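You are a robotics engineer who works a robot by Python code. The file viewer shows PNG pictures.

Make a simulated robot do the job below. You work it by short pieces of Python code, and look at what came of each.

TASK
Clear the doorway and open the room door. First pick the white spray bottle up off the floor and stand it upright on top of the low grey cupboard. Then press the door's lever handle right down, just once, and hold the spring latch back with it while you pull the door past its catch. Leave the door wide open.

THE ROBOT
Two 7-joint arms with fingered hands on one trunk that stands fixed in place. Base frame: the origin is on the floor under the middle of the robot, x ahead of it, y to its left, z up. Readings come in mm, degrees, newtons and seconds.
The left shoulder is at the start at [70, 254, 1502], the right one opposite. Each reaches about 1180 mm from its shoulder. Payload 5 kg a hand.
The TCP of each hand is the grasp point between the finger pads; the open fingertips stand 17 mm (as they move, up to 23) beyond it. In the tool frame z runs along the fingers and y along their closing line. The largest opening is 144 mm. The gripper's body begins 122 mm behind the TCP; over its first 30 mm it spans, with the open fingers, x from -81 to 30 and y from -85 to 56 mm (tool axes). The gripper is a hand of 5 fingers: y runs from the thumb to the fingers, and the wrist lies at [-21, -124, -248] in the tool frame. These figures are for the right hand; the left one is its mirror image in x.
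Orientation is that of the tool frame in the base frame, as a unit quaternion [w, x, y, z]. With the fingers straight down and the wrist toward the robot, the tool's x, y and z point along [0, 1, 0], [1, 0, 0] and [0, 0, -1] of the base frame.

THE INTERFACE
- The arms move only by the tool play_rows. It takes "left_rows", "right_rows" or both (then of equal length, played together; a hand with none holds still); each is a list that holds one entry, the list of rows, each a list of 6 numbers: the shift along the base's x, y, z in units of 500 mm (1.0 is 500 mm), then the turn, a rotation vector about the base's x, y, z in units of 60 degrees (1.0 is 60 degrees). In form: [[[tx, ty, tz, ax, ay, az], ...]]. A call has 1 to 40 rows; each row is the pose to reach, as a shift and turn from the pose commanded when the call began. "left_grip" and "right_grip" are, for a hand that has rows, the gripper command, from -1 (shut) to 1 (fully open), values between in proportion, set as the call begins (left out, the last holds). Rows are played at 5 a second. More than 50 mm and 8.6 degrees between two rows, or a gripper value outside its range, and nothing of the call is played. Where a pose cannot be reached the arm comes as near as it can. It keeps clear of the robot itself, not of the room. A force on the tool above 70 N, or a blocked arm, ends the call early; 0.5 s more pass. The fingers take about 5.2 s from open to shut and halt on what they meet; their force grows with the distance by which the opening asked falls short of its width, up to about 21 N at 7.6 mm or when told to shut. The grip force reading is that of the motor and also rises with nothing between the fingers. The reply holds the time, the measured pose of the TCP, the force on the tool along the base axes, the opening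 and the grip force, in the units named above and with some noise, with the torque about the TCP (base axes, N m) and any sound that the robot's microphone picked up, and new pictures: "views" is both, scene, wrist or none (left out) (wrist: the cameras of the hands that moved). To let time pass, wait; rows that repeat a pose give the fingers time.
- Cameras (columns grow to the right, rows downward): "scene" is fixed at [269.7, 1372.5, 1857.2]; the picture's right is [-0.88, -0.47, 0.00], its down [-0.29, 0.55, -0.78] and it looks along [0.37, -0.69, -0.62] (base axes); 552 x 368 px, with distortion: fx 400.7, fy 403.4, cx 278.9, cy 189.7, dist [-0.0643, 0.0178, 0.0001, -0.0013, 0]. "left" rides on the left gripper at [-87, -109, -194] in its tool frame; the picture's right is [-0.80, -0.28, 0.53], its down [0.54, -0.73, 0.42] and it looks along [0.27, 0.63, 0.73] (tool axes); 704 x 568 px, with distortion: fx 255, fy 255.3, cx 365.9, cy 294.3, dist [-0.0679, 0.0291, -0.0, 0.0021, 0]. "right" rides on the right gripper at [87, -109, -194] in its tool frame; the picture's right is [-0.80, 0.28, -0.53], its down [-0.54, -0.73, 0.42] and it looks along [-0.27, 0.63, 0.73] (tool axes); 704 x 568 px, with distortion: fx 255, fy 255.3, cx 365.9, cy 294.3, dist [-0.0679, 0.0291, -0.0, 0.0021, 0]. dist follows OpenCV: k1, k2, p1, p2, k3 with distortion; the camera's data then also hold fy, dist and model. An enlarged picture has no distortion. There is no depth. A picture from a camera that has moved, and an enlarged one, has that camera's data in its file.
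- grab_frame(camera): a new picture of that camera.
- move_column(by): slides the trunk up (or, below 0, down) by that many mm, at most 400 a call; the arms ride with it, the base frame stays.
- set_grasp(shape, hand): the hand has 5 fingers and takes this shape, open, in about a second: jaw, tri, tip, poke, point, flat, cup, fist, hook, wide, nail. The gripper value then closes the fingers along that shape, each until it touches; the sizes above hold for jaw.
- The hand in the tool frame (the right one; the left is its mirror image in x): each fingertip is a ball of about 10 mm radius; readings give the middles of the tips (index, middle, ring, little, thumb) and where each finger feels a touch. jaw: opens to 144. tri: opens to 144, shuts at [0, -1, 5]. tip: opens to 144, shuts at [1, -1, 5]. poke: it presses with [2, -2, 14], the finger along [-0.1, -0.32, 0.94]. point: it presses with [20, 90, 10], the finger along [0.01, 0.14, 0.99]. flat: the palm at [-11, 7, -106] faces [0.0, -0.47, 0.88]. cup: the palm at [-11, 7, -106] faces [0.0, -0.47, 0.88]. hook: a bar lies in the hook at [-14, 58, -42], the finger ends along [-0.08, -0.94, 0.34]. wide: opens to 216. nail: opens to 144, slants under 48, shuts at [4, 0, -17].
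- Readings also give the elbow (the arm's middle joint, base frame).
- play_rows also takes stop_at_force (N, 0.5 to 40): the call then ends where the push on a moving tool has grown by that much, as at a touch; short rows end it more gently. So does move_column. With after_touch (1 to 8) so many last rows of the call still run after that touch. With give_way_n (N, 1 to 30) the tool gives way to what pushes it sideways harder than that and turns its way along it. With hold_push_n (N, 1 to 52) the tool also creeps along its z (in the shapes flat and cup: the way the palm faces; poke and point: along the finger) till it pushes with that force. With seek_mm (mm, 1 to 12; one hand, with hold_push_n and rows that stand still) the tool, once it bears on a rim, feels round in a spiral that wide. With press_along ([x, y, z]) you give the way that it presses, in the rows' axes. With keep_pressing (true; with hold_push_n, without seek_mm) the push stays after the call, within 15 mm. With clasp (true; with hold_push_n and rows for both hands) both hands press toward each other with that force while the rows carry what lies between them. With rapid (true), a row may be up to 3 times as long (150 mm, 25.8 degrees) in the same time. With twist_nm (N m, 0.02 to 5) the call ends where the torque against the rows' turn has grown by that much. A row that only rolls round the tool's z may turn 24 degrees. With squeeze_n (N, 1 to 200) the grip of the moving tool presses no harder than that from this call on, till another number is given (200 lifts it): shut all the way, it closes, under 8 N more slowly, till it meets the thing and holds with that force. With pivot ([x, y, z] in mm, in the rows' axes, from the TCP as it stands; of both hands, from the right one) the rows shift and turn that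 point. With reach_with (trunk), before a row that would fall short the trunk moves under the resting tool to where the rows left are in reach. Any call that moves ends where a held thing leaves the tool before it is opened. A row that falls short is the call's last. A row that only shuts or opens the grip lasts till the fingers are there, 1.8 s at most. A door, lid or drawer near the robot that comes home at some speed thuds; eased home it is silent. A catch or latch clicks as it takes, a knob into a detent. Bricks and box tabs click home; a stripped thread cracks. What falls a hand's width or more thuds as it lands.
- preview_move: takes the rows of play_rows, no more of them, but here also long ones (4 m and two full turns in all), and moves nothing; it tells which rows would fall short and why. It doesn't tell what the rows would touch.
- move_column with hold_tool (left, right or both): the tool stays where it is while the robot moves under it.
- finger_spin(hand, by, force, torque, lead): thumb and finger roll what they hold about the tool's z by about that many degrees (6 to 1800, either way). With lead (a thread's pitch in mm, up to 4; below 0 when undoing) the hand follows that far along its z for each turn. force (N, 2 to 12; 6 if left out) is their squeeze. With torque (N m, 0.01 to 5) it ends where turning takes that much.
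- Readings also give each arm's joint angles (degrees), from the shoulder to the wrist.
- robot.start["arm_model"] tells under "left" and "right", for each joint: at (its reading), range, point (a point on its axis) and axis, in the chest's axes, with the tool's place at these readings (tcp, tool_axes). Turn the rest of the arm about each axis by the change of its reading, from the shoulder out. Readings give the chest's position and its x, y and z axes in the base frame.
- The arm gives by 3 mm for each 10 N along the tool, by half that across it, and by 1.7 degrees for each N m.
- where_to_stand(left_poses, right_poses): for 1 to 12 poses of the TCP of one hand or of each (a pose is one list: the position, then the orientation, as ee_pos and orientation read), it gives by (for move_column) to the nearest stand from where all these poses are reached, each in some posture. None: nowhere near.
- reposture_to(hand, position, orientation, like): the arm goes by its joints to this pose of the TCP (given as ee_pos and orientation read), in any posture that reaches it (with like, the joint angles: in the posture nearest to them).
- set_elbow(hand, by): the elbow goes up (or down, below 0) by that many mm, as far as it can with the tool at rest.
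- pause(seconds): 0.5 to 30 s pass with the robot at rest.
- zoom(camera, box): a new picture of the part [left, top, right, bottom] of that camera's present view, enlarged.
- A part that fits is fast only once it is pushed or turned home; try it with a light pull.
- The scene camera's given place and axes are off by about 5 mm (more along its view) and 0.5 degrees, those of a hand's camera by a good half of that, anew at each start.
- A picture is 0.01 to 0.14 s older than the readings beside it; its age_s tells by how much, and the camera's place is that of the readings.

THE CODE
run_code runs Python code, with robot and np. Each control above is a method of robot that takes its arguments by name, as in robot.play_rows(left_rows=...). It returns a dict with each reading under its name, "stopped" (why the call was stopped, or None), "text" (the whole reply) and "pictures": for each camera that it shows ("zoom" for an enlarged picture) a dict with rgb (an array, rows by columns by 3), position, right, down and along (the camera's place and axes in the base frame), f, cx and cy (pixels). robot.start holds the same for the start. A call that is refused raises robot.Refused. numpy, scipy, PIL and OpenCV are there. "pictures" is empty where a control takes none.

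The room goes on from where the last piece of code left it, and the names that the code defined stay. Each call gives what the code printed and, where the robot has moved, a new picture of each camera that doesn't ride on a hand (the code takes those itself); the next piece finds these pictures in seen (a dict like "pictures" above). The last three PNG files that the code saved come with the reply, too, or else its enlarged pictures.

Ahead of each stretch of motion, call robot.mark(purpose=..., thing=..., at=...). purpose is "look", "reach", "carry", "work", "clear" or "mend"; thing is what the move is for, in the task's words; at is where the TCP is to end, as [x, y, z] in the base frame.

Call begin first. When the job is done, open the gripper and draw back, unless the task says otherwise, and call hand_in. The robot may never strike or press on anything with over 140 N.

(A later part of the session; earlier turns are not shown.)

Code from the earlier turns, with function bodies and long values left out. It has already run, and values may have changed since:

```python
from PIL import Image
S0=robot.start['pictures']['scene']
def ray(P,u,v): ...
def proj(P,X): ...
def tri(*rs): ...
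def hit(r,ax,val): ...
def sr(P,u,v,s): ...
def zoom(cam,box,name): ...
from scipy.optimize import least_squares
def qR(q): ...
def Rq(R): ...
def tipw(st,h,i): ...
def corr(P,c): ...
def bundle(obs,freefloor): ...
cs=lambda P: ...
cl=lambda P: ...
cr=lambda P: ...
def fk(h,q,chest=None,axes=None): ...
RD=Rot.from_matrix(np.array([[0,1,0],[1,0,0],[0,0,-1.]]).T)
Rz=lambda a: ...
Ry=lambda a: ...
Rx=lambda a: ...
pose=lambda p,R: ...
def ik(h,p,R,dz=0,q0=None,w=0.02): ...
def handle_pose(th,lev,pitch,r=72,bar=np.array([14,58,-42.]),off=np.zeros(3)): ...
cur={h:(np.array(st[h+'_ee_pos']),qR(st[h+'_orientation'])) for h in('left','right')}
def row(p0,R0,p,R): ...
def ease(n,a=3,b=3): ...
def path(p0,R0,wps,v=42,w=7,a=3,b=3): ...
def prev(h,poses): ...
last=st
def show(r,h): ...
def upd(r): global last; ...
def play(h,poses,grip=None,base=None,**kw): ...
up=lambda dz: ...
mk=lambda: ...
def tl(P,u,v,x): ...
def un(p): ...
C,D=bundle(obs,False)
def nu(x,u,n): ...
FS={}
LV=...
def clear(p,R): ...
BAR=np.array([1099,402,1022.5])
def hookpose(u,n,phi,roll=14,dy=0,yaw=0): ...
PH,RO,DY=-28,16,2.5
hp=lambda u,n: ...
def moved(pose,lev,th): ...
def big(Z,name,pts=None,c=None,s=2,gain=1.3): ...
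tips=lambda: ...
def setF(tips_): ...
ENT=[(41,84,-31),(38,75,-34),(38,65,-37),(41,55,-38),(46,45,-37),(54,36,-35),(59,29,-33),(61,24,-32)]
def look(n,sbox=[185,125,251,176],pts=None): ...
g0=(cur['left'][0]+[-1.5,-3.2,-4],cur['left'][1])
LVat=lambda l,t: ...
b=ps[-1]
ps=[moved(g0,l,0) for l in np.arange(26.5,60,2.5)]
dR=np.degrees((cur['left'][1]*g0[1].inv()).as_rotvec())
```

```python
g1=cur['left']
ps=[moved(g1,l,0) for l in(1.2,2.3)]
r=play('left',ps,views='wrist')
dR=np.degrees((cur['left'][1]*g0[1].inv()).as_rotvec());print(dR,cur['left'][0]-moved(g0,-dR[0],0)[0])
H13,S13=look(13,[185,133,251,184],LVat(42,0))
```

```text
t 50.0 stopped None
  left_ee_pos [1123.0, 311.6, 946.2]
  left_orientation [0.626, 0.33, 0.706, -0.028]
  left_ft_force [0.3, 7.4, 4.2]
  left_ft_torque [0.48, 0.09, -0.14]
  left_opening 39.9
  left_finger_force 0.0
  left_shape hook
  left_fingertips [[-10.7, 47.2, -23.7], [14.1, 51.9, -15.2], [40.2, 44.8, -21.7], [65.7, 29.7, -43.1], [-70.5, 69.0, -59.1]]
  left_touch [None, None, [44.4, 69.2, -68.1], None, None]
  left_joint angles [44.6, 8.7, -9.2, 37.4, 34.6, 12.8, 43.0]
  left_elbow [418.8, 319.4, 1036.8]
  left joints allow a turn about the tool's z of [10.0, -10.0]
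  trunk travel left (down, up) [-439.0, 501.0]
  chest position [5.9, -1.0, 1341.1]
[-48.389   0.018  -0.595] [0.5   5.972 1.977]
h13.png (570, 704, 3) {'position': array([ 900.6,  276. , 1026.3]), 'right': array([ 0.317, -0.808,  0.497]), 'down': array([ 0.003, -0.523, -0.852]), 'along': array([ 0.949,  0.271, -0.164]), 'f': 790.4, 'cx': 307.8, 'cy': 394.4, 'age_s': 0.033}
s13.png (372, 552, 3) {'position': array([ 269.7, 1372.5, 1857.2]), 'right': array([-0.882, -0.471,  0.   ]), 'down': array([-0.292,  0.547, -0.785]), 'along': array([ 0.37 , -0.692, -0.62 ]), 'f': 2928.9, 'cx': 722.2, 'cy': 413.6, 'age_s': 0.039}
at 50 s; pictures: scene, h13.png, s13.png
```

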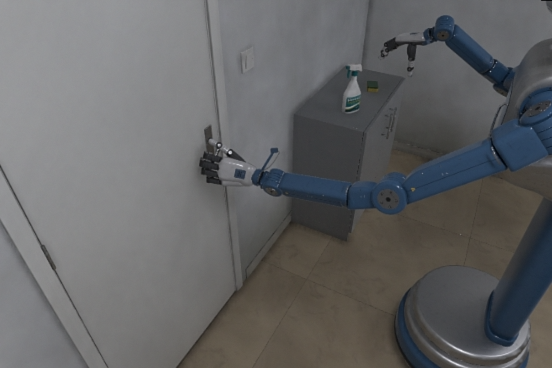

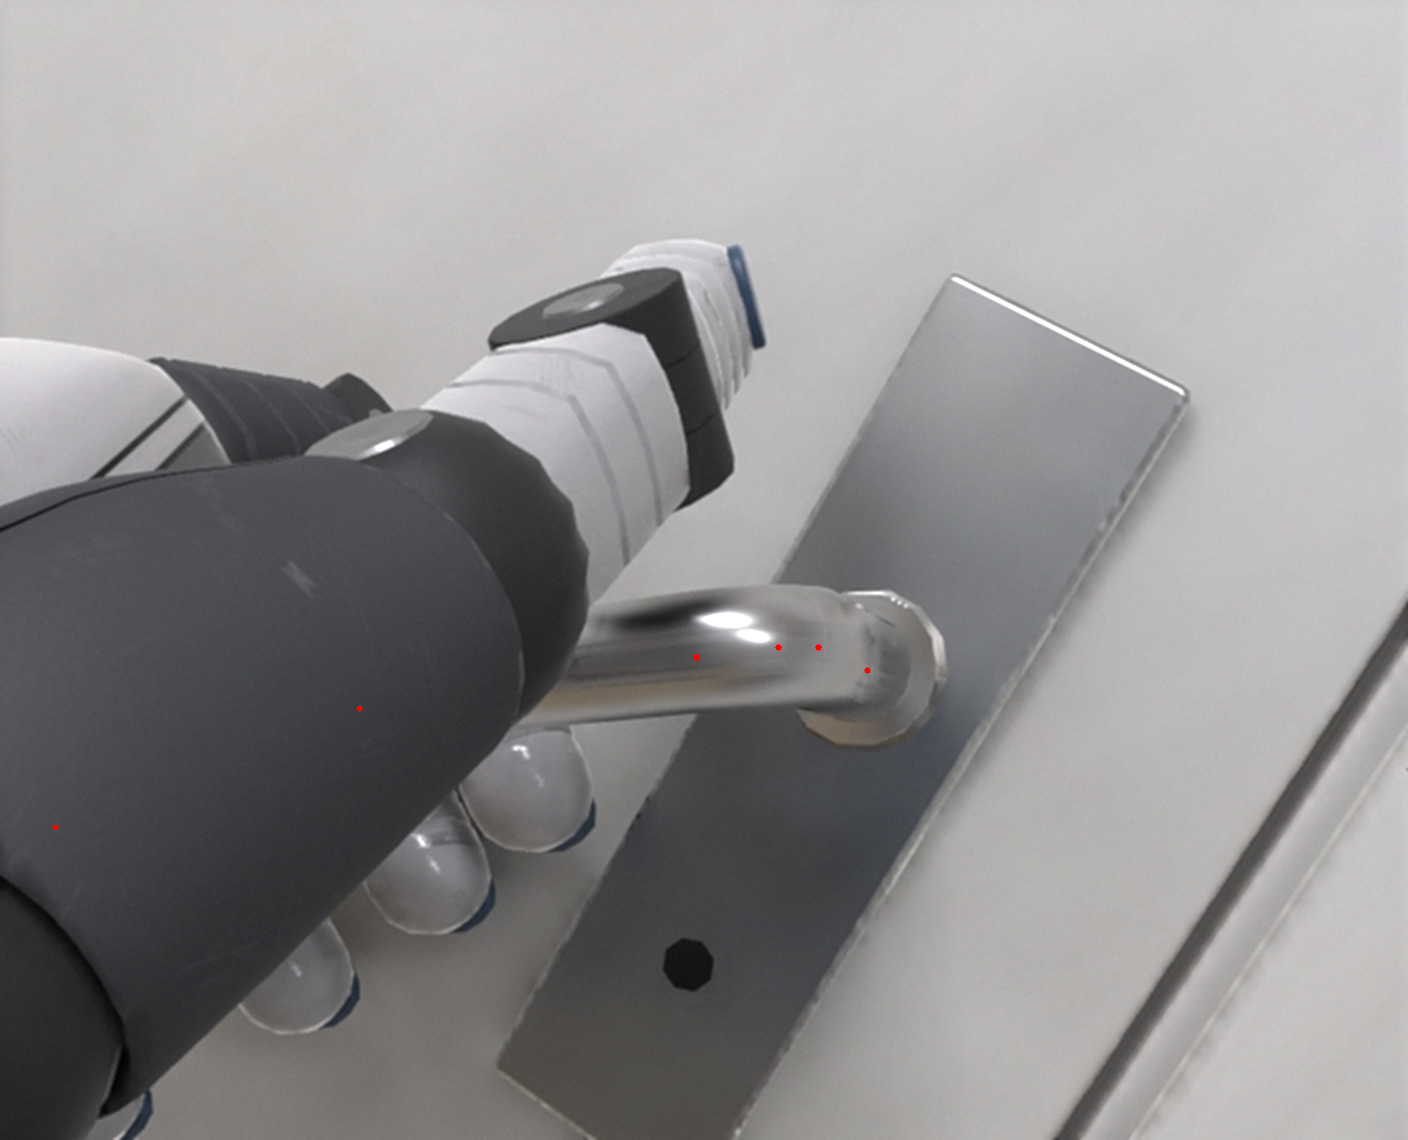

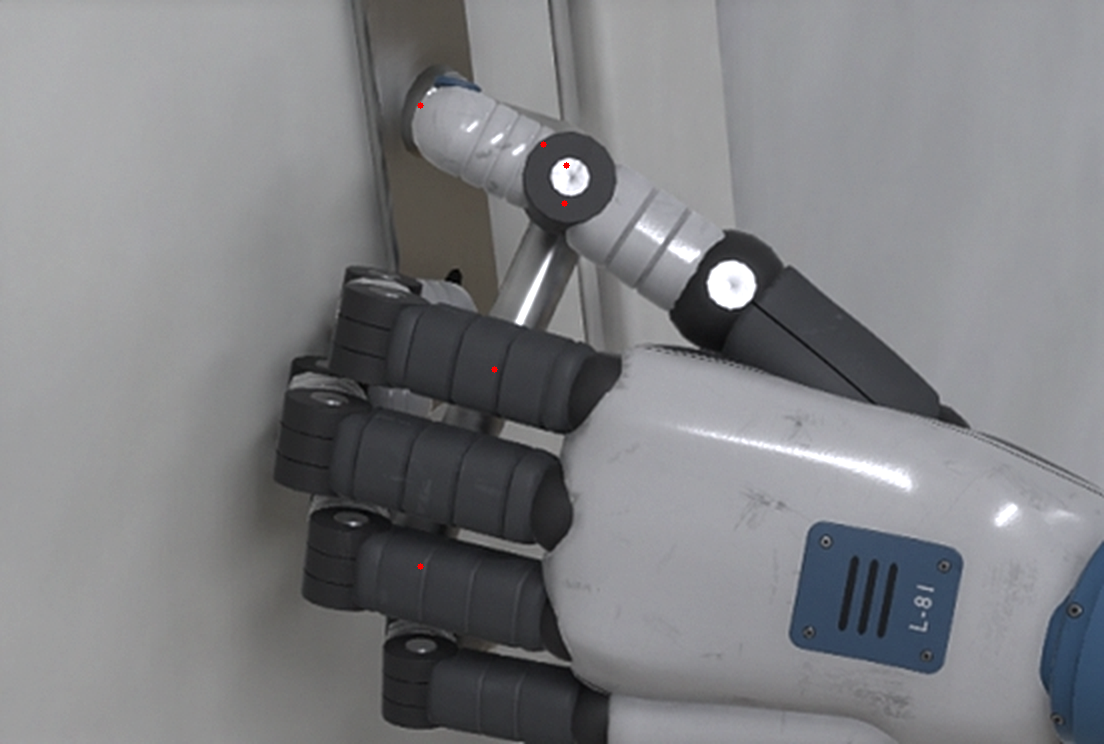

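```python
b=ps[-1]
ths=ease(14,6,4)*9
ps=[moved(g1,2.3+min(1.5,.75*(i+1)),t) for i,t in enumerate(ths)]
robot.mark(purpose='work',thing="room door",at=ps[-1][0].round(0).tolist())
r=play('left',ps,base=b,views='wrist')
print(cur['left'][0]-ps[-1][0],np.degrees((cur['left'][1]*ps[-1][1].inv()).as_rotvec()))
L14=r['pictures']['left'];Image.fromarray(L14['rgb']).save('l14.png')
H14,S14=look(14,[200,135,290,200],LVat(43,9))
```

```text
t 53.1 stopped None
  left_ee_pos [1006.4, 326.5, 949.9]
  left_orientation [0.625, 0.38, 0.677, -0.084]
  left_ft_force [4.5, 13.6, 8.1]
  left_ft_torque [0.79, 0.06, -0.43]
  left_opening 39.9
  left_finger_force 0.0
  left_shape hook
  left_fingertips [[-10.7, 47.2, -23.7], [14.1, 51.9, -15.2], [40.0, 43.7, -22.1], [65.7, 29.7, -43.1], [-70.5, 69.0, -59.1]]
  left_touch [None, None, [44.4, 69.1, -68.3], None, None]
  left_joint angles [27.0, 19.9, -13.0, 67.1, 39.8, 2.4, 49.3]
  left_elbow [303.7, 406.7, 963.0]
  left joints allow a turn about the tool's z of [60.0, -170.0]
  trunk travel left (down, up) [-439.0, 501.0]
  chest position [5.7, -0.1, 1341.1]
[-2.701  7.611  4.09 ] [ 0.917 -0.218 -0.053]
h14.png (570, 704, 3) {'position': array([ 782.2,  327.3, 1027.9]), 'right': array([ 0.187, -0.838,  0.512]), 'down': array([-0.082, -0.533, -0.842]), 'along': array([ 0.979,  0.115, -0.168]), 'f': 790.4, 'cx': 307.8, 'cy': 394.4, 'age_s': 0.018}
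s14.png (372, 552, 3) {'position': array([ 269.7, 1372.5, 1857.2]), 'right': array([-0.882, -0.471,  0.   ]), 'down': array([-0.292,  0.547, -0.785]), 'along': array([ 0.37 , -0.692, -0.62 ]), 'f': 2305.6, 'cx': 471.5, 'cy': 313.4, 'age_s': 0.023}
at 53 s; pictures: scene, l14.png, h14.png, s14.png
```

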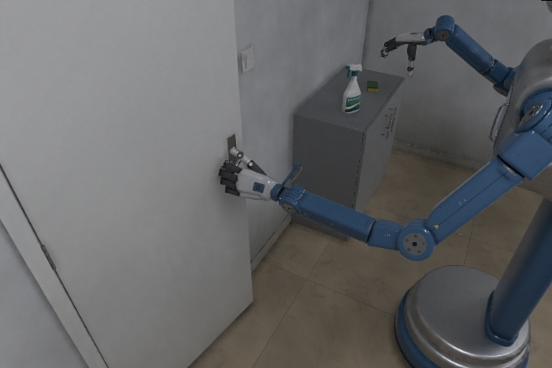

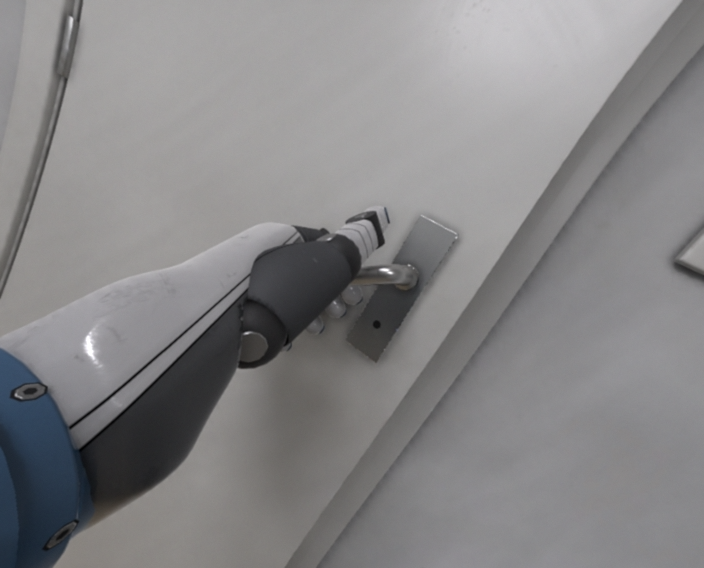

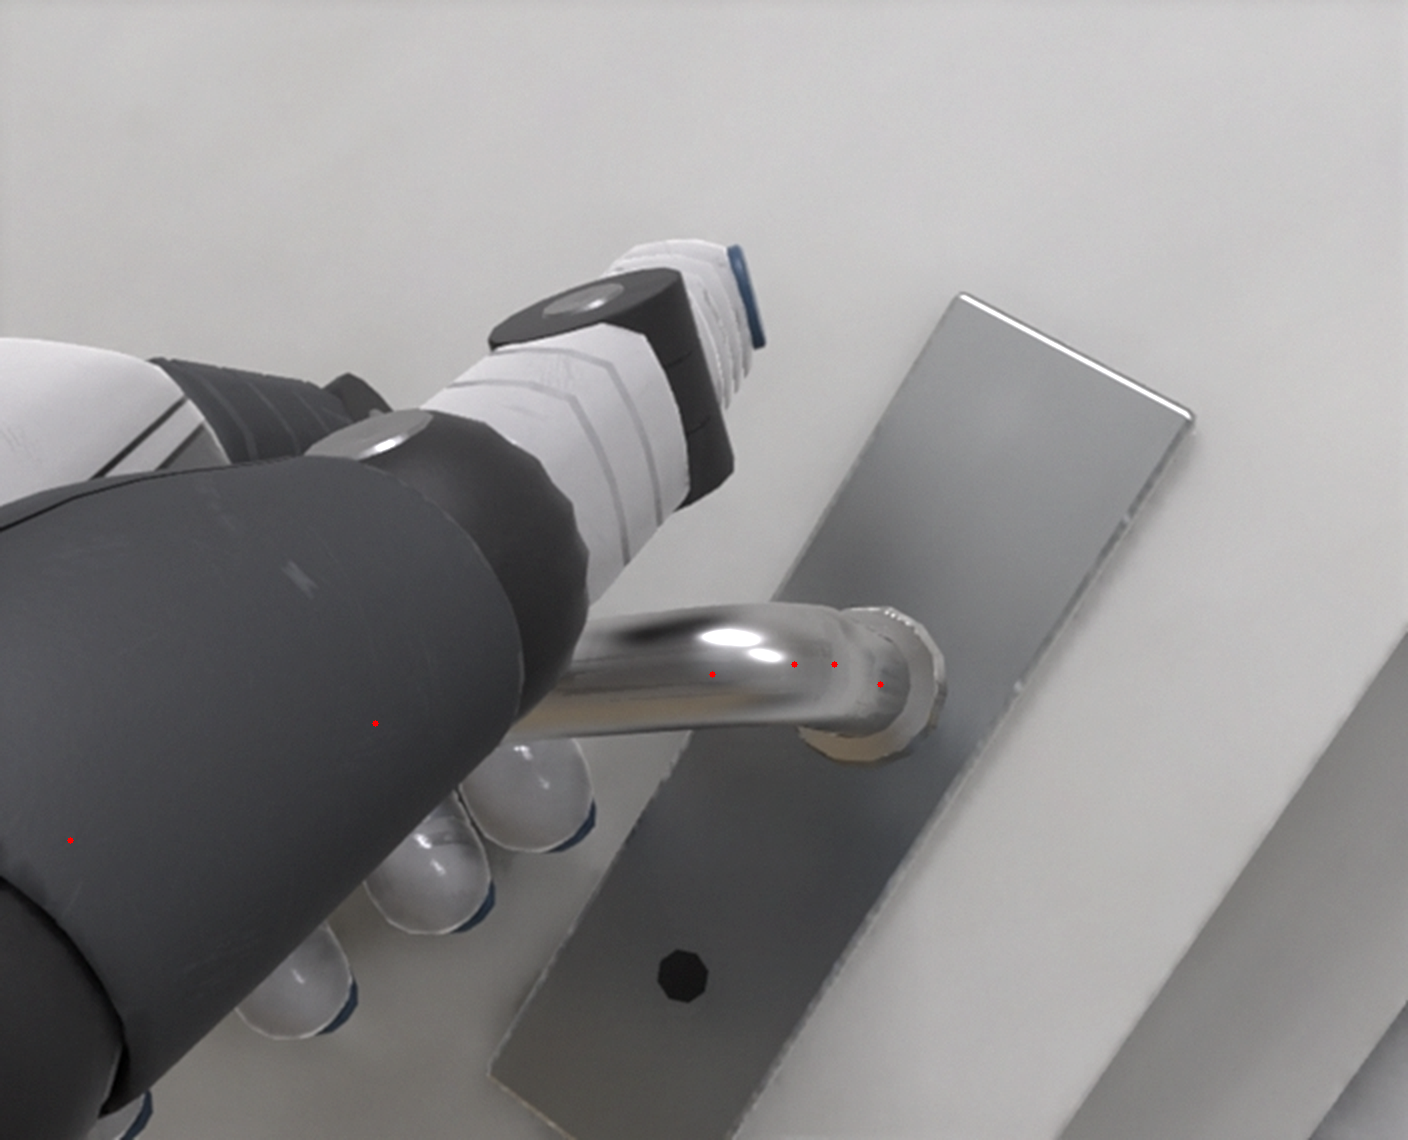

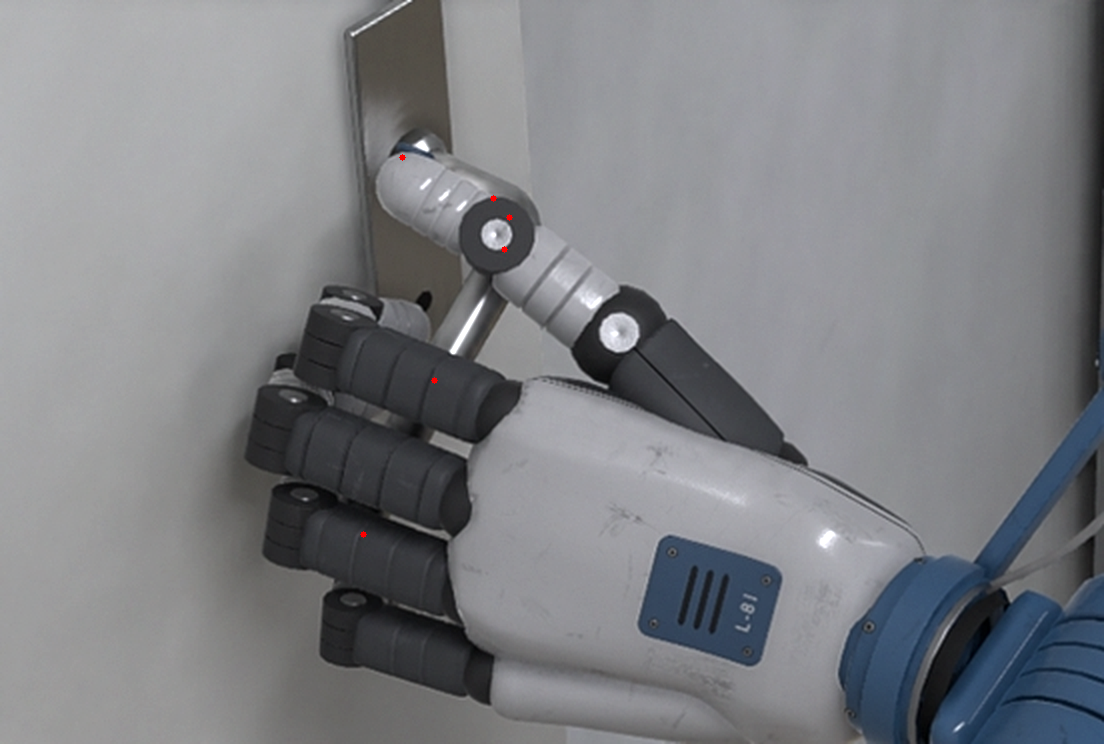

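```python
b=moved(g0,50.7,9)
ths=9+ease(32,8,9)*43
levs=np.r_[50.7-52.7*ease(12,2,4),[-2]*20]
ps=[moved(g0,l,t) for l,t in zip(levs,ths)]
robot.mark(purpose='work',thing="room door",at=ps[-1][0].round(0).tolist())
pv=robot.preview_move(left_rows=[[row(*b,p,R) for p,R in ps]]);print(pv['text'])
if 'every row is in reach' in pv['text']:
    r=play('left',ps,base=b,views='wrist')
    print(cur['left'][0]-ps[-1][0],np.degrees((cur['left'][1]*ps[-1][1].inv()).as_rotvec()))
    L15=r['pictures']['left'];Image.fromarray(L15['rgb']).save('l15.png')
    PLT=lambda t:np.array([moved((D[k],RD),0,t)[0] for k in('ptl','ptr','pbr','pbl','key')])
    uv=proj(cs(S0),LVat(0,52)[4])[0]
    H15,S15=look(15,[int(uv[0]-50),int(uv[1]-35),int(uv[0]+55),int(uv[1]+35)],np.r_[LVat(0,52),PLT(52)])
```

```text
every row is in reach
left fingertips at the last pose, as now bent (base frame): [[605.0, 651.0, 1012.0], [630.0, 659.0, 1006.0], [643.0, 681.0, 997.0], [647.0, 717.0, 989.0], [554.0, 637.0, 1063.0]]
t 60.8 stopped None
  left_ee_pos [601.4, 653.2, 958.4]
  left_orientation [0.506, 0.79, 0.34, 0.061]
  left_ft_force [-0.2, 0.1, -0.3]
  left_ft_torque [0.01, 0.01, 0.0]
  left_opening 39.5
  left_finger_force 0.0
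  left_shape hook
  left_fingertips [[-10.7, 47.2, -23.7], [14.1, 51.9, -15.2], [39.6, 43.8, -23.3], [65.7, 29.7, -43.1], [-70.5, 69.0, -59.1]]
  left_joint angles [11.7, 73.6, -39.8, 57.6, 14.3, 81.3, 70.6]
  left_elbow [127.9, 697.8, 1197.0]
  left joints allow a turn about the tool's z of [40.0, -140.0]
  trunk travel left (down, up) [-439.0, 501.0]
  chest position [4.0, 1.3, 1341.1]
  heard thud
[ 2.265  3.148 -0.651] [-0.203  0.175 -0.127]
h15.png (570, 704, 3) {'position': array([397.9, 775.2, 981.8]), 'right': array([-0.505, -0.809, -0.301]), 'down': array([ 0.255,  0.193, -0.947]), 'along': array([ 0.825, -0.555,  0.109]), 'f': 790.4, 'cx': 307.8, 'cy': 394.4, 'age_s': 0.039}
s15.png (372, 552, 3) {'position': array([ 269.7, 1372.5, 1857.2]), 'right': array([-0.882, -0.471,  0.   ]), 'down': array([-0.292,  0.547, -0.785]), 'along': array([ 0.37 , -0.692, -0.62 ]), 'f': 2096.6, 'cx': 177.5, 'cy': -128.9, 'age_s': 0.045}
at 61 s; pictures: scene, l15.png, h15.png, s15.png
```

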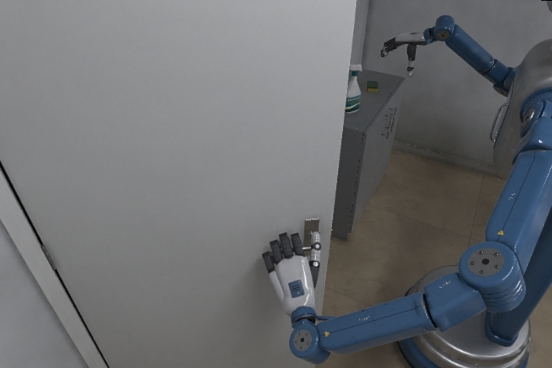

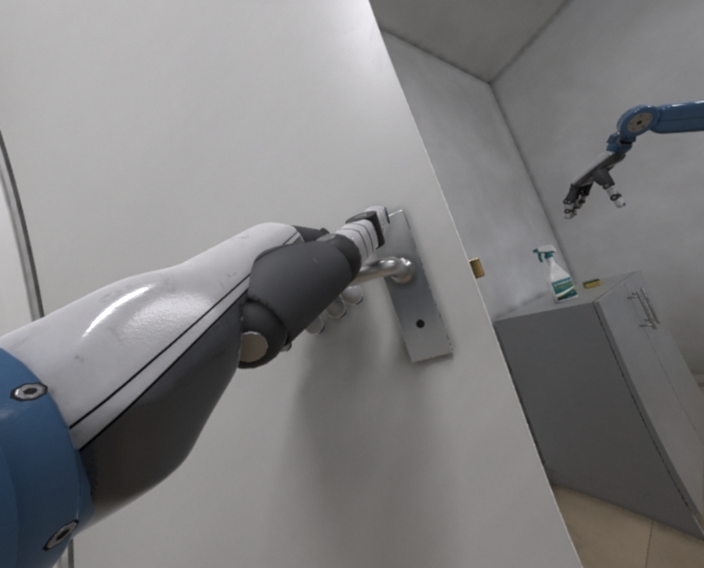

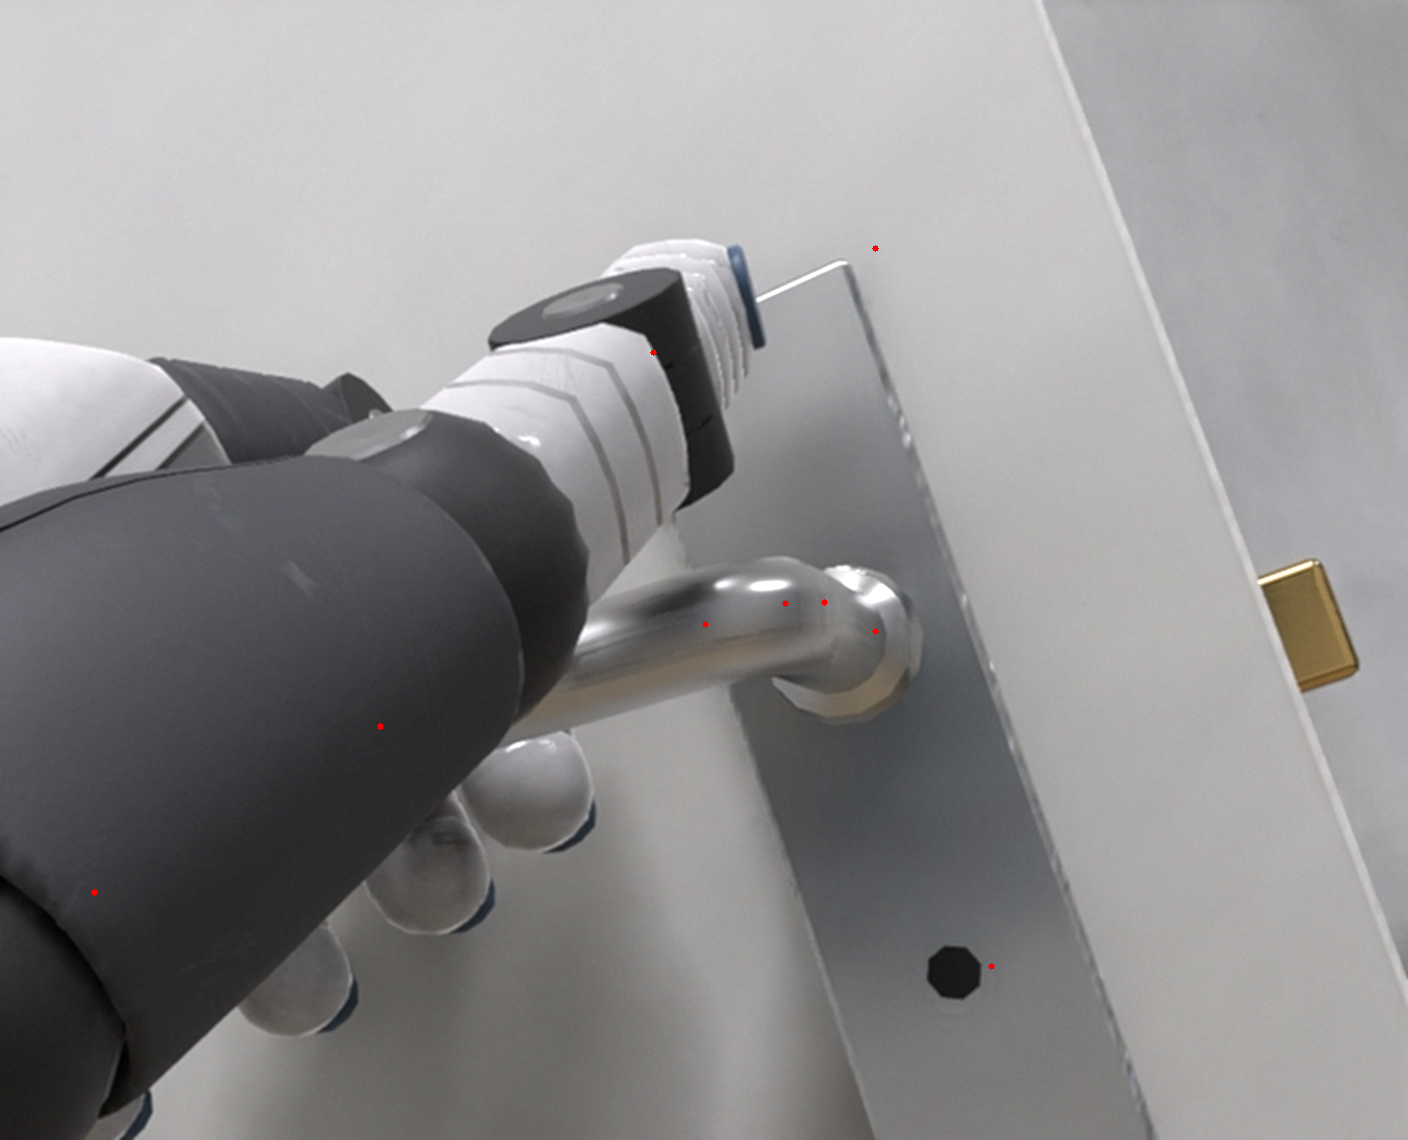

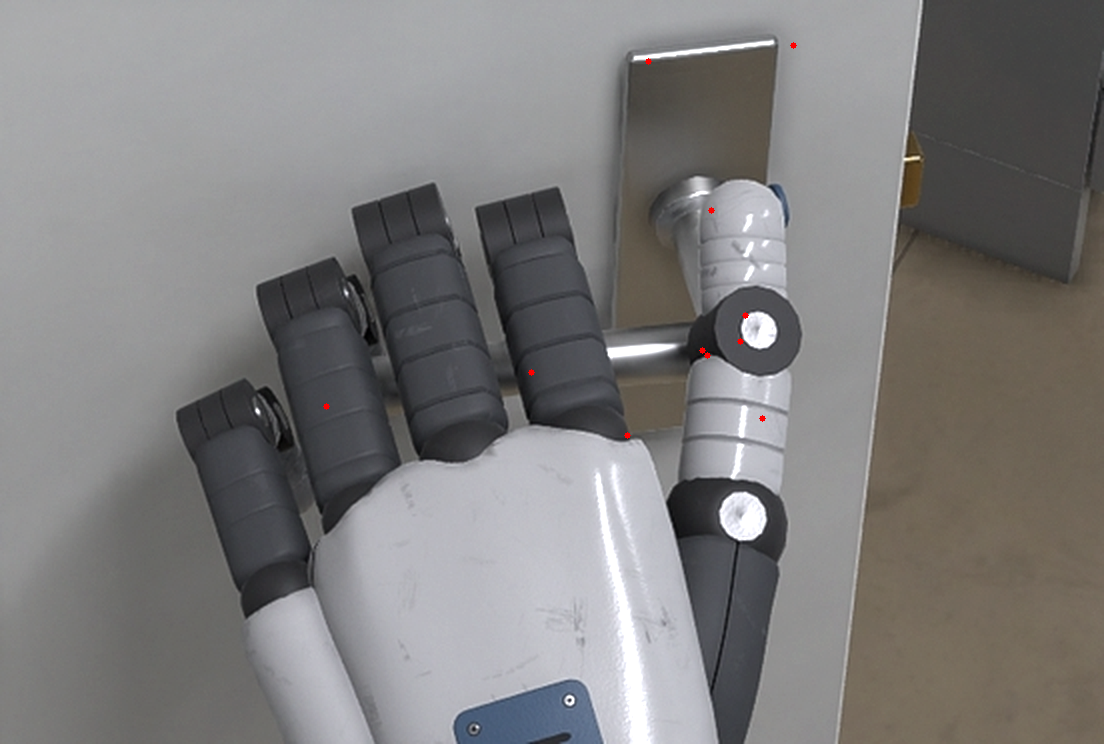

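```python
ob=[(cl(H15),'ptr',845,263),(cl(H15),'key',954,972),(cs(S15),'ptl',631,59),(cs(S15),'ptr',776,42)]
def f(x): return np.concatenate([proj(P,moved((D[k],RD),0,52)[0]+Rz(-52).apply(x))[0]-[u/2,v/2] for P,k,u,v in ob])
s=least_squares(f,np.zeros(3));print('offset in door frame',s.x,s.fun)
def f2(x):
    H=np.array([x[0],1047,0]);return np.concatenate([proj(P,H+Rz(-x[1]).apply(D[k]-H)+up(x[2]))[0]-[u/2,v/2] for P,k,u,v in ob])
s2=least_squares(f2,[1147,52,0]);print(s2.x,s2.fun)
HG2=np.array([s2.x[0],1047,0]);TH1=s2.x[1]
def dw(pose,th): return HG2+Rz(-th).apply(pose[0]-HG2),Rz(-th)*pose[1]
now=dw(cur['left'],-TH1);print(now[0],clear(*now), un(now[1].inv().apply(BAR-now[0])))
EXT=[(60,29,-34),(54,36,-36),(46,45,-38),(41,55,-38),(37,66,-37),(36,80,-34)]
ex=[dw(hookpose(u,n,ph,RO,DY+1),TH1) for u,n,ph in EXT]
for x in ex:print(x[0].round(1))
# body spheres in tool frame
BODY=np.array([np.r_[nu(x,u,-18),22] for x in(-10,20,55) for u in(20,-20,-60)]+[[21,-70,-175,45],[21,-124,-248,55],[-87,-109,-194,35]])
ALL=np.concatenate([a[::4] for a in FS.values()]+[a[-1:] for a in FS.values()]+[BODY])
def boxd(W,lo,hi):
    q=np.maximum(np.array(lo)-W,W-np.array(hi));return np.linalg.norm(np.maximum(q,0),axis=1)+np.minimum(q.max(1),0)
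def doord(W,rad,th):
    W=HG2+Rz(th).apply(W-HG2)
    return round(float((boxd(W,[1156.5,258,0],[1199,1047,2100])-rad).min()),0),round(float((np.minimum(boxd(W,[1089,312,1008],[1267,440,1035]),boxd(W,[1160,244,1005],[1190,260,1035]))-rad).min()),0)
def check(ps,ths,q=None):
    q=last['left_joint angles'] if q is None else q
    for (p,R),th in zip(ps,ths):
        q,e,pts=ik('left',p,R,-161,q)
        print(p.round(0),q.round(0),round(e),'elb',pts[3].round(0),'wr',pts[5].round(0),'hand',doord(R.apply(ALL[:,:3])+p,ALL[:,3],th),'arm',doord(np.linspace(pts[3],pts[5],12),50,th)[0])
    return q
WR=np.array([21,-124,-248.]);KN=nu(14,98,0)
def ori(yaw,roll,down=0): return Rz(yaw)*Ry(down)*Rx(-roll)*Ry(-52.6)*RD
def byw(w,R): return np.array(w)-R.apply(WR),R
def push(th,gap,R,rad=715,z=1130):
    k=HG2+Rz(-th).apply(np.array([1197+11.5+gap,1047-rad,z])-HG2);return k-R.apply(KN),R
print(ex[-1][0]+ex[-1][1].apply(WR))
wps=[byw([385,880,1055],ori(-50,20,-4)),byw([270,690,1080],ori(-44,40,-4)),byw([285,480,1075],ori(-22,65,-8)),byw([390,330,1080],ori(14,82,-8)),push(TH1,25,ori(42,88,-8))]
rd=path(*ex[-1],wps,v=44,w=7.8,a=3,b=5)
q=check(rd,[TH1]*len(rd))
pu=[push(t,0,ori(42+(t-TH1)*.3,88,-8+(t-TH1)*.2)) for t in np.linspace(TH1,90,9)]
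check(pu,np.linspace(TH1,90,9),q)
prev('left',ex[-1:]+rd+pu)
```

```text
offset in door frame [1.088 5.302 0.517] [-0.392 -1.042  1.848  0.087 -1.468  0.211 -1.674  0.387]
[1153.725   51.712    0.533] [-0.377 -1.009  1.833  0.044 -1.426  0.351 -1.711  0.276]
[1120.588  369.473  958.4  ] {'i': 7.6, 'm': 15.7, 'r': 4.5, 'l': 0.5, 't': 9.9, 'door': 8.0} [15.598 62.808 25.9  ]
[606.5 653.5 963.7]
[610.5 652.9 973.4]
[615.  653.  985.9]
[616.  656.6 996.4]
[ 615.8  661.6 1006.7]
[ 613.2  669.8 1017.2]
[ 458.657  901.008 1017.665]
[ 606.  669. 1018.] [ 13.  77. -39.  60.  17.  81.  76.] 0 elb [ 123.  707. 1226.] wr [ 452.  901. 1021.] hand (20.0, 9.0) arm 273.0
[ 585.  665. 1022.] [  8.  81. -40.  64.  21.  80.  73.] 0 elb [ 110.  714. 1254.] wr [ 433.  898. 1031.] hand (28.0, 7.0) arm 283.0
[ 550.  654. 1028.] [  4.  88. -44.  71.  28.  80.  69.] 0 elb [  98.  722. 1306.] wr [ 402.  889. 1046.] hand (38.0, 16.0) arm 295.0
[ 514.  631. 1037.] [  1.  96. -50.  80.  35.  79.  64.] 0 elb [  92.  723. 1367.] wr [ 367.  866. 1064.] hand (40.0, 22.0) arm 298.0
[ 486.  599. 1045.] [  0. 102. -55.  89.  41.  78.  60.] 0 elb [  89.  719. 1409.] wr [ 338.  833. 1072.] hand (32.0, 22.0) arm 290.0
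[ 463.  562. 1053.] [  0. 106. -59.  97.  45.  77.  57.] 0 elb [  88.  714. 1438.] wr [ 312.  795. 1077.] hand (18.0, 30.0) arm 277.0
[ 445.  523. 1060.] [  0. 108. -62. 105.  49.  75.  55.] 0 elb [  86.  709. 1458.] wr [ 291.  754. 1079.] hand (17.0, 46.0) arm 265.0
[ 434.  481. 1069.] [  0. 110. -63. 112.  53.  73.  53.] 0 elb [  85.  706. 1469.] wr [ 274.  709. 1079.] hand (25.0, 47.0) arm 254.0
[ 436.  439. 1079.] [  1. 110. -63. 118.  57.  69.  52.] 0 elb [  84.  706. 1470.] wr [ 267.  661. 1080.] hand (35.0, 56.0) arm 239.0
[ 450.  398. 1088.] [  2. 108. -63. 124.  64.  65.  50.] 0 elb [  82.  709. 1457.] wr [ 268.  609. 1078.] hand (48.0, 66.0) arm 224.0
[ 471.  362. 1097.] [  3. 105. -61. 130.  73.  60.  46.] 0 elb [  82.  715. 1432.] wr [ 272.  555. 1076.] hand (59.0, 74.0) arm 214.0
[ 495.  335. 1105.] [  4. 101. -60. 133.  84.  58.  40.] 0 elb [  83.  720. 1399.] wr [ 278.  508. 1076.] hand (72.0, 81.0) arm 212.0
[ 521.  327. 1111.] [  6.  97. -59. 135.  94.  58.  34.] 0 elb [  86.  723. 1366.] wr [ 287.  474. 1074.] hand (74.0, 79.0) arm 212.0
[ 551.  328. 1117.] [  7.  92. -57. 136. 103.  59.  28.] 0 elb [  91.  723. 1329.] wr [ 303.  445. 1073.] hand (68.0, 74.0) arm 208.0
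[ 585.  330. 1122.] [ 10.  86. -55. 136. 113.  61.  21.] 0 elb [ 100.  720. 1284.] wr [ 324.  415. 1073.] hand (63.0, 72.0) arm 205.0
[ 618.  333. 1126.] [ 12.  80. -53. 136. 122.  64.  13.] 0 elb [ 114.  710. 1236.] wr [ 349.  383. 1074.] hand (65.0, 75.0) arm 203.0
[ 647.  338. 1129.] [ 15.  73. -52. 134. 128.  70.   6.] 0 elb [ 133.  694. 1189.] wr [ 374.  352. 1077.] hand (71.0, 71.0) arm 200.0
[ 668.  344. 1132.] [ 17.  67. -51. 133. 132.  76.   1.] 0 elb [ 152.  675. 1149.] wr [ 395.  322. 1081.] hand (78.0, 68.0) arm 199.0
[ 684.  364. 1135.] [ 19.  63. -50. 131. 134.  82.  -2.] 0 elb [ 167.  659. 1123.] wr [ 417.  306. 1083.] hand (74.0, 57.0) arm 192.0
[ 696.  392. 1137.] [ 19.  60. -49. 129. 135.  87.  -3.] 0 elb [ 177.  648. 1109.] wr [ 437.  303. 1083.] hand (61.0, 42.0) arm 182.0
[ 703.  417. 1138.] [ 20.  59. -47. 127. 135.  90.  -3.] 0 elb [ 182.  643. 1102.] wr [ 454.  305. 1083.] hand (48.0, 33.0) arm 171.0
[ 706.  436. 1138.] [ 20.  58. -46. 126. 135.  92.  -3.] 0 elb [ 186.  639. 1099.] wr [ 465.  309. 1082.] hand (34.0, 30.0) arm 163.0
[ 708.  448. 1139.] [ 20.  58. -46. 125. 135.  93.  -3.] 0 elb [ 187.  638. 1097.] wr [ 472.  311. 1082.] hand (26.0, 30.0) arm 158.0
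[ 708.  452. 1139.] [ 21.  58. -46. 124. 135.  94.  -3.] 0 elb [ 188.  637. 1096.] wr [ 474.  312. 1082.] hand (23.0, 29.0) arm 156.0
[ 693.  471. 1139.] [ 18.  61. -45. 126. 136.  94.  -1.] 0 elb [ 171.  654. 1115.] wr [ 459.  332. 1082.] hand (-2.0, 28.0) arm 155.0
[ 657.  519. 1139.] [ 13.  70. -43. 129. 140.  95.   6.] 0 elb [ 137.  686. 1168.] wr [ 425.  373. 1086.] hand (-2.0, 29.0) arm 156.0
[ 624.  570. 1139.] [  9.  79. -43. 130. 144.  96.  15.] 0 elb [ 112.  710. 1237.] wr [ 396.  417. 1091.] hand (-2.0, 29.0) arm 160.0
[ 596.  623. 1139.] [  6.  89. -45. 131. 149.  96.  25.] 0 elb [  98.  722. 1312.] wr [ 371.  464. 1095.] hand (-2.0, 29.0) arm 166.0
[ 572.  679. 1139.] [  5.  97. -49. 129. 153.  94.  36.] 0 elb [  90.  722. 1377.] wr [ 351.  514. 1100.] hand (-1.0, 30.0) arm 176.0
[ 552.  737. 1140.] [  5. 103. -53. 126. 155.  90.  44.] 0 elb [  84.  716. 1424.] wr [ 335.  566. 1105.] hand (-1.0, 30.0) arm 191.0
[ 537.  796. 1140.] [  5. 108. -57. 122. 156.  84.  51.] 0 elb [  79.  710. 1455.] wr [ 324.  620. 1110.] hand (-1.0, 30.0) arm 206.0
[ 528.  857. 1140.] [  5. 110. -59. 116. 157.  78.  56.] 0 elb [  76.  705. 1472.] wr [ 319.  675. 1114.] hand (-1.0, 31.0) arm 216.0
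[ 522.  919. 1140.] [  5. 110. -60. 109. 158.  72.  60.] 0 elb [  75.  704. 1477.] wr [ 318.  731. 1119.] hand (-1.0, 31.0) arm 225.0
every row is in reach
left fingertips at the last pose, as now bent (base frame): [[487.0, 956.0, 1154.0], [493.0, 964.0, 1129.0], [487.0, 955.0, 1103.0], [471.0, 937.0, 1076.0], [448.0, 966.0, 1214.0]]
at 61 s; pictures: scene
```

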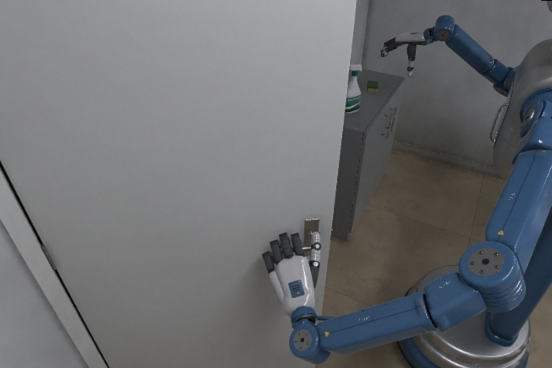

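```python
ex=[dw(hookpose(u,n,ph,RO,DY+1),TH1) for u,n,ph in [(60,29,-34),(54,36,-36),(46,45,-38),(41,55,-38),(37,67,-37),(34,83,-35)]]
wps=[byw([385,890,1090],ori(-50,20,-4)),byw([255,690,1110],ori(-45,35,-4)),byw([285,480,1100],ori(-22,55,-8)),byw([385,335,1105],ori(14,70,-10)),push(TH1,30,ori(42,75,-10),z=1170)]
rd=path(*ex[-1],wps,v=44,w=7.8,a=1.1,b=5)
q=check(ex+rd,[TH1]*40)
tt=np.linspace(TH1,90,7)
pu=[push(t,0,ori(42+(t-TH1)*.3,75,-10+(t-TH1)*.2),z=1170) for t in tt]
check(pu,tt,q)
pv=prev('left',ex+rd+pu)
```

```text
[606. 654. 964.] [ 13.  72. -40.  56.  15.  82.  73.] 0 elb [ 133.  693. 1187.] wr [452. 885. 964.] hand (8.0, -24.0) arm 261.0
[611. 653. 973.] [ 13.  72. -39.  56.  16.  82.  73.] 0 elb [ 133.  693. 1186.] wr [454. 883. 964.] hand (8.0, -23.0) arm 258.0
[615. 653. 986.] [ 13.  72. -38.  57.  18.  82.  73.] 0 elb [ 133.  693. 1186.] wr [456. 881. 967.] hand (8.0, -17.0) arm 255.0
[616. 657. 996.] [ 13.  73. -38.  57.  18.  82.  73.] 0 elb [ 132.  696. 1193.] wr [457. 885. 978.] hand (10.0, -13.0) arm 257.0
[ 616.  662. 1007.] [ 13.  74. -38.  58.  18.  82.  74.] 0 elb [ 130.  699. 1202.] wr [458. 891. 994.] hand (13.0, -2.0) arm 262.0
[ 614.  670. 1021.] [ 14.  76. -38.  58.  17.  81.  76.] 0 elb [ 129.  703. 1216.] wr [ 458.  901. 1017.] hand (18.0, 12.0) arm 269.0
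[ 598.  670. 1031.] [ 11.  80. -39.  62.  19.  81.  75.] 0 elb [ 116.  711. 1243.] wr [ 444.  902. 1033.] hand (26.0, 17.0) arm 279.0
[ 562.  664. 1053.] [  6.  89. -43.  70.  27.  80.  71.] 0 elb [  99.  722. 1310.] wr [ 412.  898. 1068.] hand (40.0, 39.0) arm 296.0
[ 525.  652. 1070.] [  4.  97. -50.  78.  35.  81.  67.] 0 elb [  91.  722. 1375.] wr [ 377.  887. 1094.] hand (50.0, 57.0) arm 308.0
[ 492.  626. 1078.] [  3. 103. -56.  86.  40.  80.  62.] 0 elb [  85.  717. 1422.] wr [ 344.  860. 1105.] hand (49.0, 61.0) arm 307.0
[ 466.  592. 1083.] [  4. 108. -60.  94.  44.  79.  59.] 0 elb [  80.  710. 1454.] wr [ 317.  826. 1110.] hand (39.0, 60.0) arm 298.0
[ 444.  556. 1087.] [  4. 111. -64. 102.  47.  78.  55.] 0 elb [  77.  704. 1477.] wr [ 293.  789. 1111.] hand (32.0, 70.0) arm 287.0
[ 427.  517. 1091.] [  4. 113. -66. 109.  49.  76.  52.] 0 elb [  74.  699. 1493.] wr [ 272.  748. 1111.] hand (35.0, 83.0) arm 276.0
[ 416.  476. 1096.] [  4. 114. -67. 116.  52.  74.  49.] 0 elb [  71.  696. 1501.] wr [ 258.  705. 1110.] hand (47.0, 81.0) arm 266.0
[ 421.  435. 1103.] [  5. 114. -67. 122.  57.  70.  47.] 0 elb [  70.  697. 1499.] wr [ 254.  657. 1109.] hand (52.0, 88.0) arm 250.0
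[ 439.  397. 1109.] [  6. 112. -66. 127.  64.  65.  44.] 0 elb [  69.  702. 1485.] wr [ 258.  608. 1106.] hand (60.0, 96.0) arm 233.0
[ 464.  363. 1114.] [  7. 108. -65. 132.  73.  60.  39.] 0 elb [  70.  709. 1459.] wr [ 265.  557. 1103.] hand (65.0, 103.0) arm 221.0
[ 494.  336. 1120.] [  9. 104. -63. 136.  84.  57.  31.] 0 elb [  74.  717. 1422.] wr [ 276.  508. 1100.] hand (72.0, 104.0) arm 215.0
[ 523.  328. 1127.] [ 10.  99. -61. 138.  96.  57.  24.] 0 elb [  79.  722. 1387.] wr [ 288.  474. 1100.] hand (71.0, 100.0) arm 212.0
[ 554.  329. 1134.] [ 12.  95. -59. 138. 106.  58.  17.] 0 elb [  86.  724. 1352.] wr [ 303.  446. 1100.] hand (65.0, 96.0) arm 208.0
[ 585.  332. 1142.] [ 14.  89. -57. 139. 116.  61.  10.] 0 elb [  97.  722. 1309.] wr [ 323.  416. 1101.] hand (60.0, 95.0) arm 205.0
[ 615.  336. 1149.] [ 16.  83. -56. 138. 124.  66.   2.] 0 elb [ 113.  715. 1263.] wr [ 345.  386. 1103.] hand (59.0, 97.0) arm 204.0
[ 642.  341. 1153.] [ 19.  76. -54. 137. 130.  71.  -5.] 0 elb [ 134.  703. 1216.] wr [ 369.  356. 1104.] hand (63.0, 100.0) arm 201.0
[ 664.  348. 1154.] [ 21.  70. -53. 136. 133.  78. -10.] 0 elb [ 156.  685. 1174.] wr [ 391.  328. 1105.] hand (68.0, 94.0) arm 197.0
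[ 682.  367. 1154.] [ 22.  65. -52. 133. 135.  84. -14.] 0 elb [ 173.  669. 1146.] wr [ 414.  311. 1104.] hand (63.0, 84.0) arm 189.0
[ 696.  394. 1154.] [ 23.  63. -51. 131. 135.  88. -15.] 0 elb [ 184.  658. 1131.] wr [ 437.  307. 1102.] hand (52.0, 73.0) arm 176.0
[ 705.  418. 1154.] [ 24.  61. -50. 128. 136.  91. -16.] 0 elb [ 191.  652. 1123.] wr [ 455.  308. 1101.] hand (41.0, 66.0) arm 166.0
[ 711.  436. 1154.] [ 24.  60. -49. 127. 136.  94. -16.] 0 elb [ 196.  648. 1118.] wr [ 468.  311. 1100.] hand (33.0, 61.0) arm 157.0
[ 713.  447. 1154.] [ 25.  60. -49. 126. 136.  95. -16.] 0 elb [ 198.  646. 1116.] wr [ 476.  313. 1099.] hand (27.0, 59.0) arm 151.0
[ 714.  451. 1154.] [ 25.  60. -49. 125. 136.  95. -17.] 0 elb [ 199.  645. 1115.] wr [ 478.  314. 1099.] hand (25.0, 58.0) arm 149.0
[ 696.  475. 1154.] [ 22.  64. -48. 127. 137.  95. -13.] 0 elb [ 178.  664. 1138.] wr [ 460.  337. 1099.] hand (-5.0, 56.0) arm 149.0
[ 647.  538. 1154.] [ 17.  76. -47. 131. 142.  97.  -4.] 0 elb [ 133.  702. 1214.] wr [ 415.  392. 1105.] hand (-4.0, 56.0) arm 153.0
[ 606.  607. 1154.] [ 13.  88. -49. 132. 148.  97.   9.] 0 elb [ 101.  722. 1308.] wr [ 379.  453. 1111.] hand (-3.0, 57.0) arm 161.0
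[ 573.  681. 1154.] [ 12.  99. -54. 130. 152.  94.  22.] 0 elb [  80.  721. 1390.] wr [ 350.  518. 1118.] hand (-2.0, 57.0) arm 176.0
[ 548.  758. 1154.] [ 12. 106. -59. 126. 155.  88.  32.] 0 elb [  66.  713. 1444.] wr [ 330.  588. 1124.] hand (-1.0, 57.0) arm 196.0
[ 531.  838. 1154.] [ 12. 110. -63. 119. 156.  80.  40.] 0 elb [  57.  705. 1473.] wr [ 318.  660. 1130.] hand (-1.0, 58.0) arm 211.0
[ 522.  920. 1155.] [ 12. 111. -64. 110. 157.  71.  45.] 0 elb [  55.  702. 1481.] wr [ 316.  734. 1136.] hand (-1.0, 58.0) arm 222.0
every row is in reach
left fingertips at the last pose, as now bent (base frame): [[490.0, 954.0, 1179.0], [492.0, 966.0, 1156.0], [481.0, 961.0, 1130.0], [461.0, 947.0, 1104.0], [461.0, 953.0, 1246.0]]
at 61 s; pictures: scene
```

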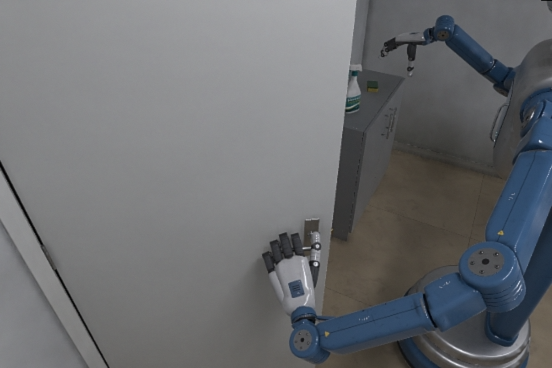

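```python
robot.mark(purpose='reach',thing="room door",at=rd[-1][0].round(0).tolist())
r=play('left',ex+rd,views='wrist')
print(cur['left'][0]-rd[-1][0],np.degrees((cur['left'][1]*rd[-1][1].inv()).as_rotvec()))
def doorpts(th,zs=(5,300,600,900,1021,1200,1300,1400,1600)):
    return np.array([dw((np.array([x,258,z]),RD),th)[0] for x in(1156.5,1197) for z in zs]+[dw((D[k],RD),th)[0] for k in('ptl','ptr','pbr','pbl','key')])
L16=r['pictures']['left'];big(L16,'l16.png',doorpts(TH1),cl)
R16=robot.grab_frame(camera='right')['pictures']['right'];big(R16,'r16.png',doorpts(TH1),cr)
S16=zoom('scene',[255,160,435,280],'s16.png');big(S16,'s16.png',doorpts(TH1),cs)
```

```text
t 68.0 stopped None
  left_ee_pos [714.2, 450.4, 1154.1]
  left_orientation [0.687, 0.077, 0.707, 0.147]
  left_ft_force [0.9, -0.2, 0.1]
  left_ft_torque [-0.03, 0.03, -0.05]
  left_opening 39.5
  left_finger_force 0.0
  left_shape hook
  left_fingertips [[-10.7, 47.2, -23.7], [14.1, 51.9, -15.2], [39.6, 43.8, -23.3], [65.7, 29.7, -43.1], [-70.5, 69.0, -59.1]]
  left_joint angles [21.5, 58.9, -45.2, 125.6, 134.7, 93.8, -17.5]
  left_elbow [188.9, 641.7, 1105.4]
  left joints allow a turn about the tool's z of [170.0, -70.0]
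  trunk travel left (down, up) [-439.0, 501.0]
  chest position [4.5, -0.8, 1342.4]
[ 0.054 -0.651  0.566] [ 0.38  -0.228 -0.215]
s16.png (372, 552, 3) {'position': array([ 269.7, 1372.5, 1857.2]), 'right': array([-0.882, -0.471,  0.   ]), 'down': array([-0.292,  0.547, -0.785]), 'along': array([ 0.37 , -0.692, -0.62 ]), 'f': 1213.0, 'cx': 72.5, 'cy': 93.6, 'age_s': 0.032}
at 68 s; pictures: scene, l16.png, r16.png, s16.png
```

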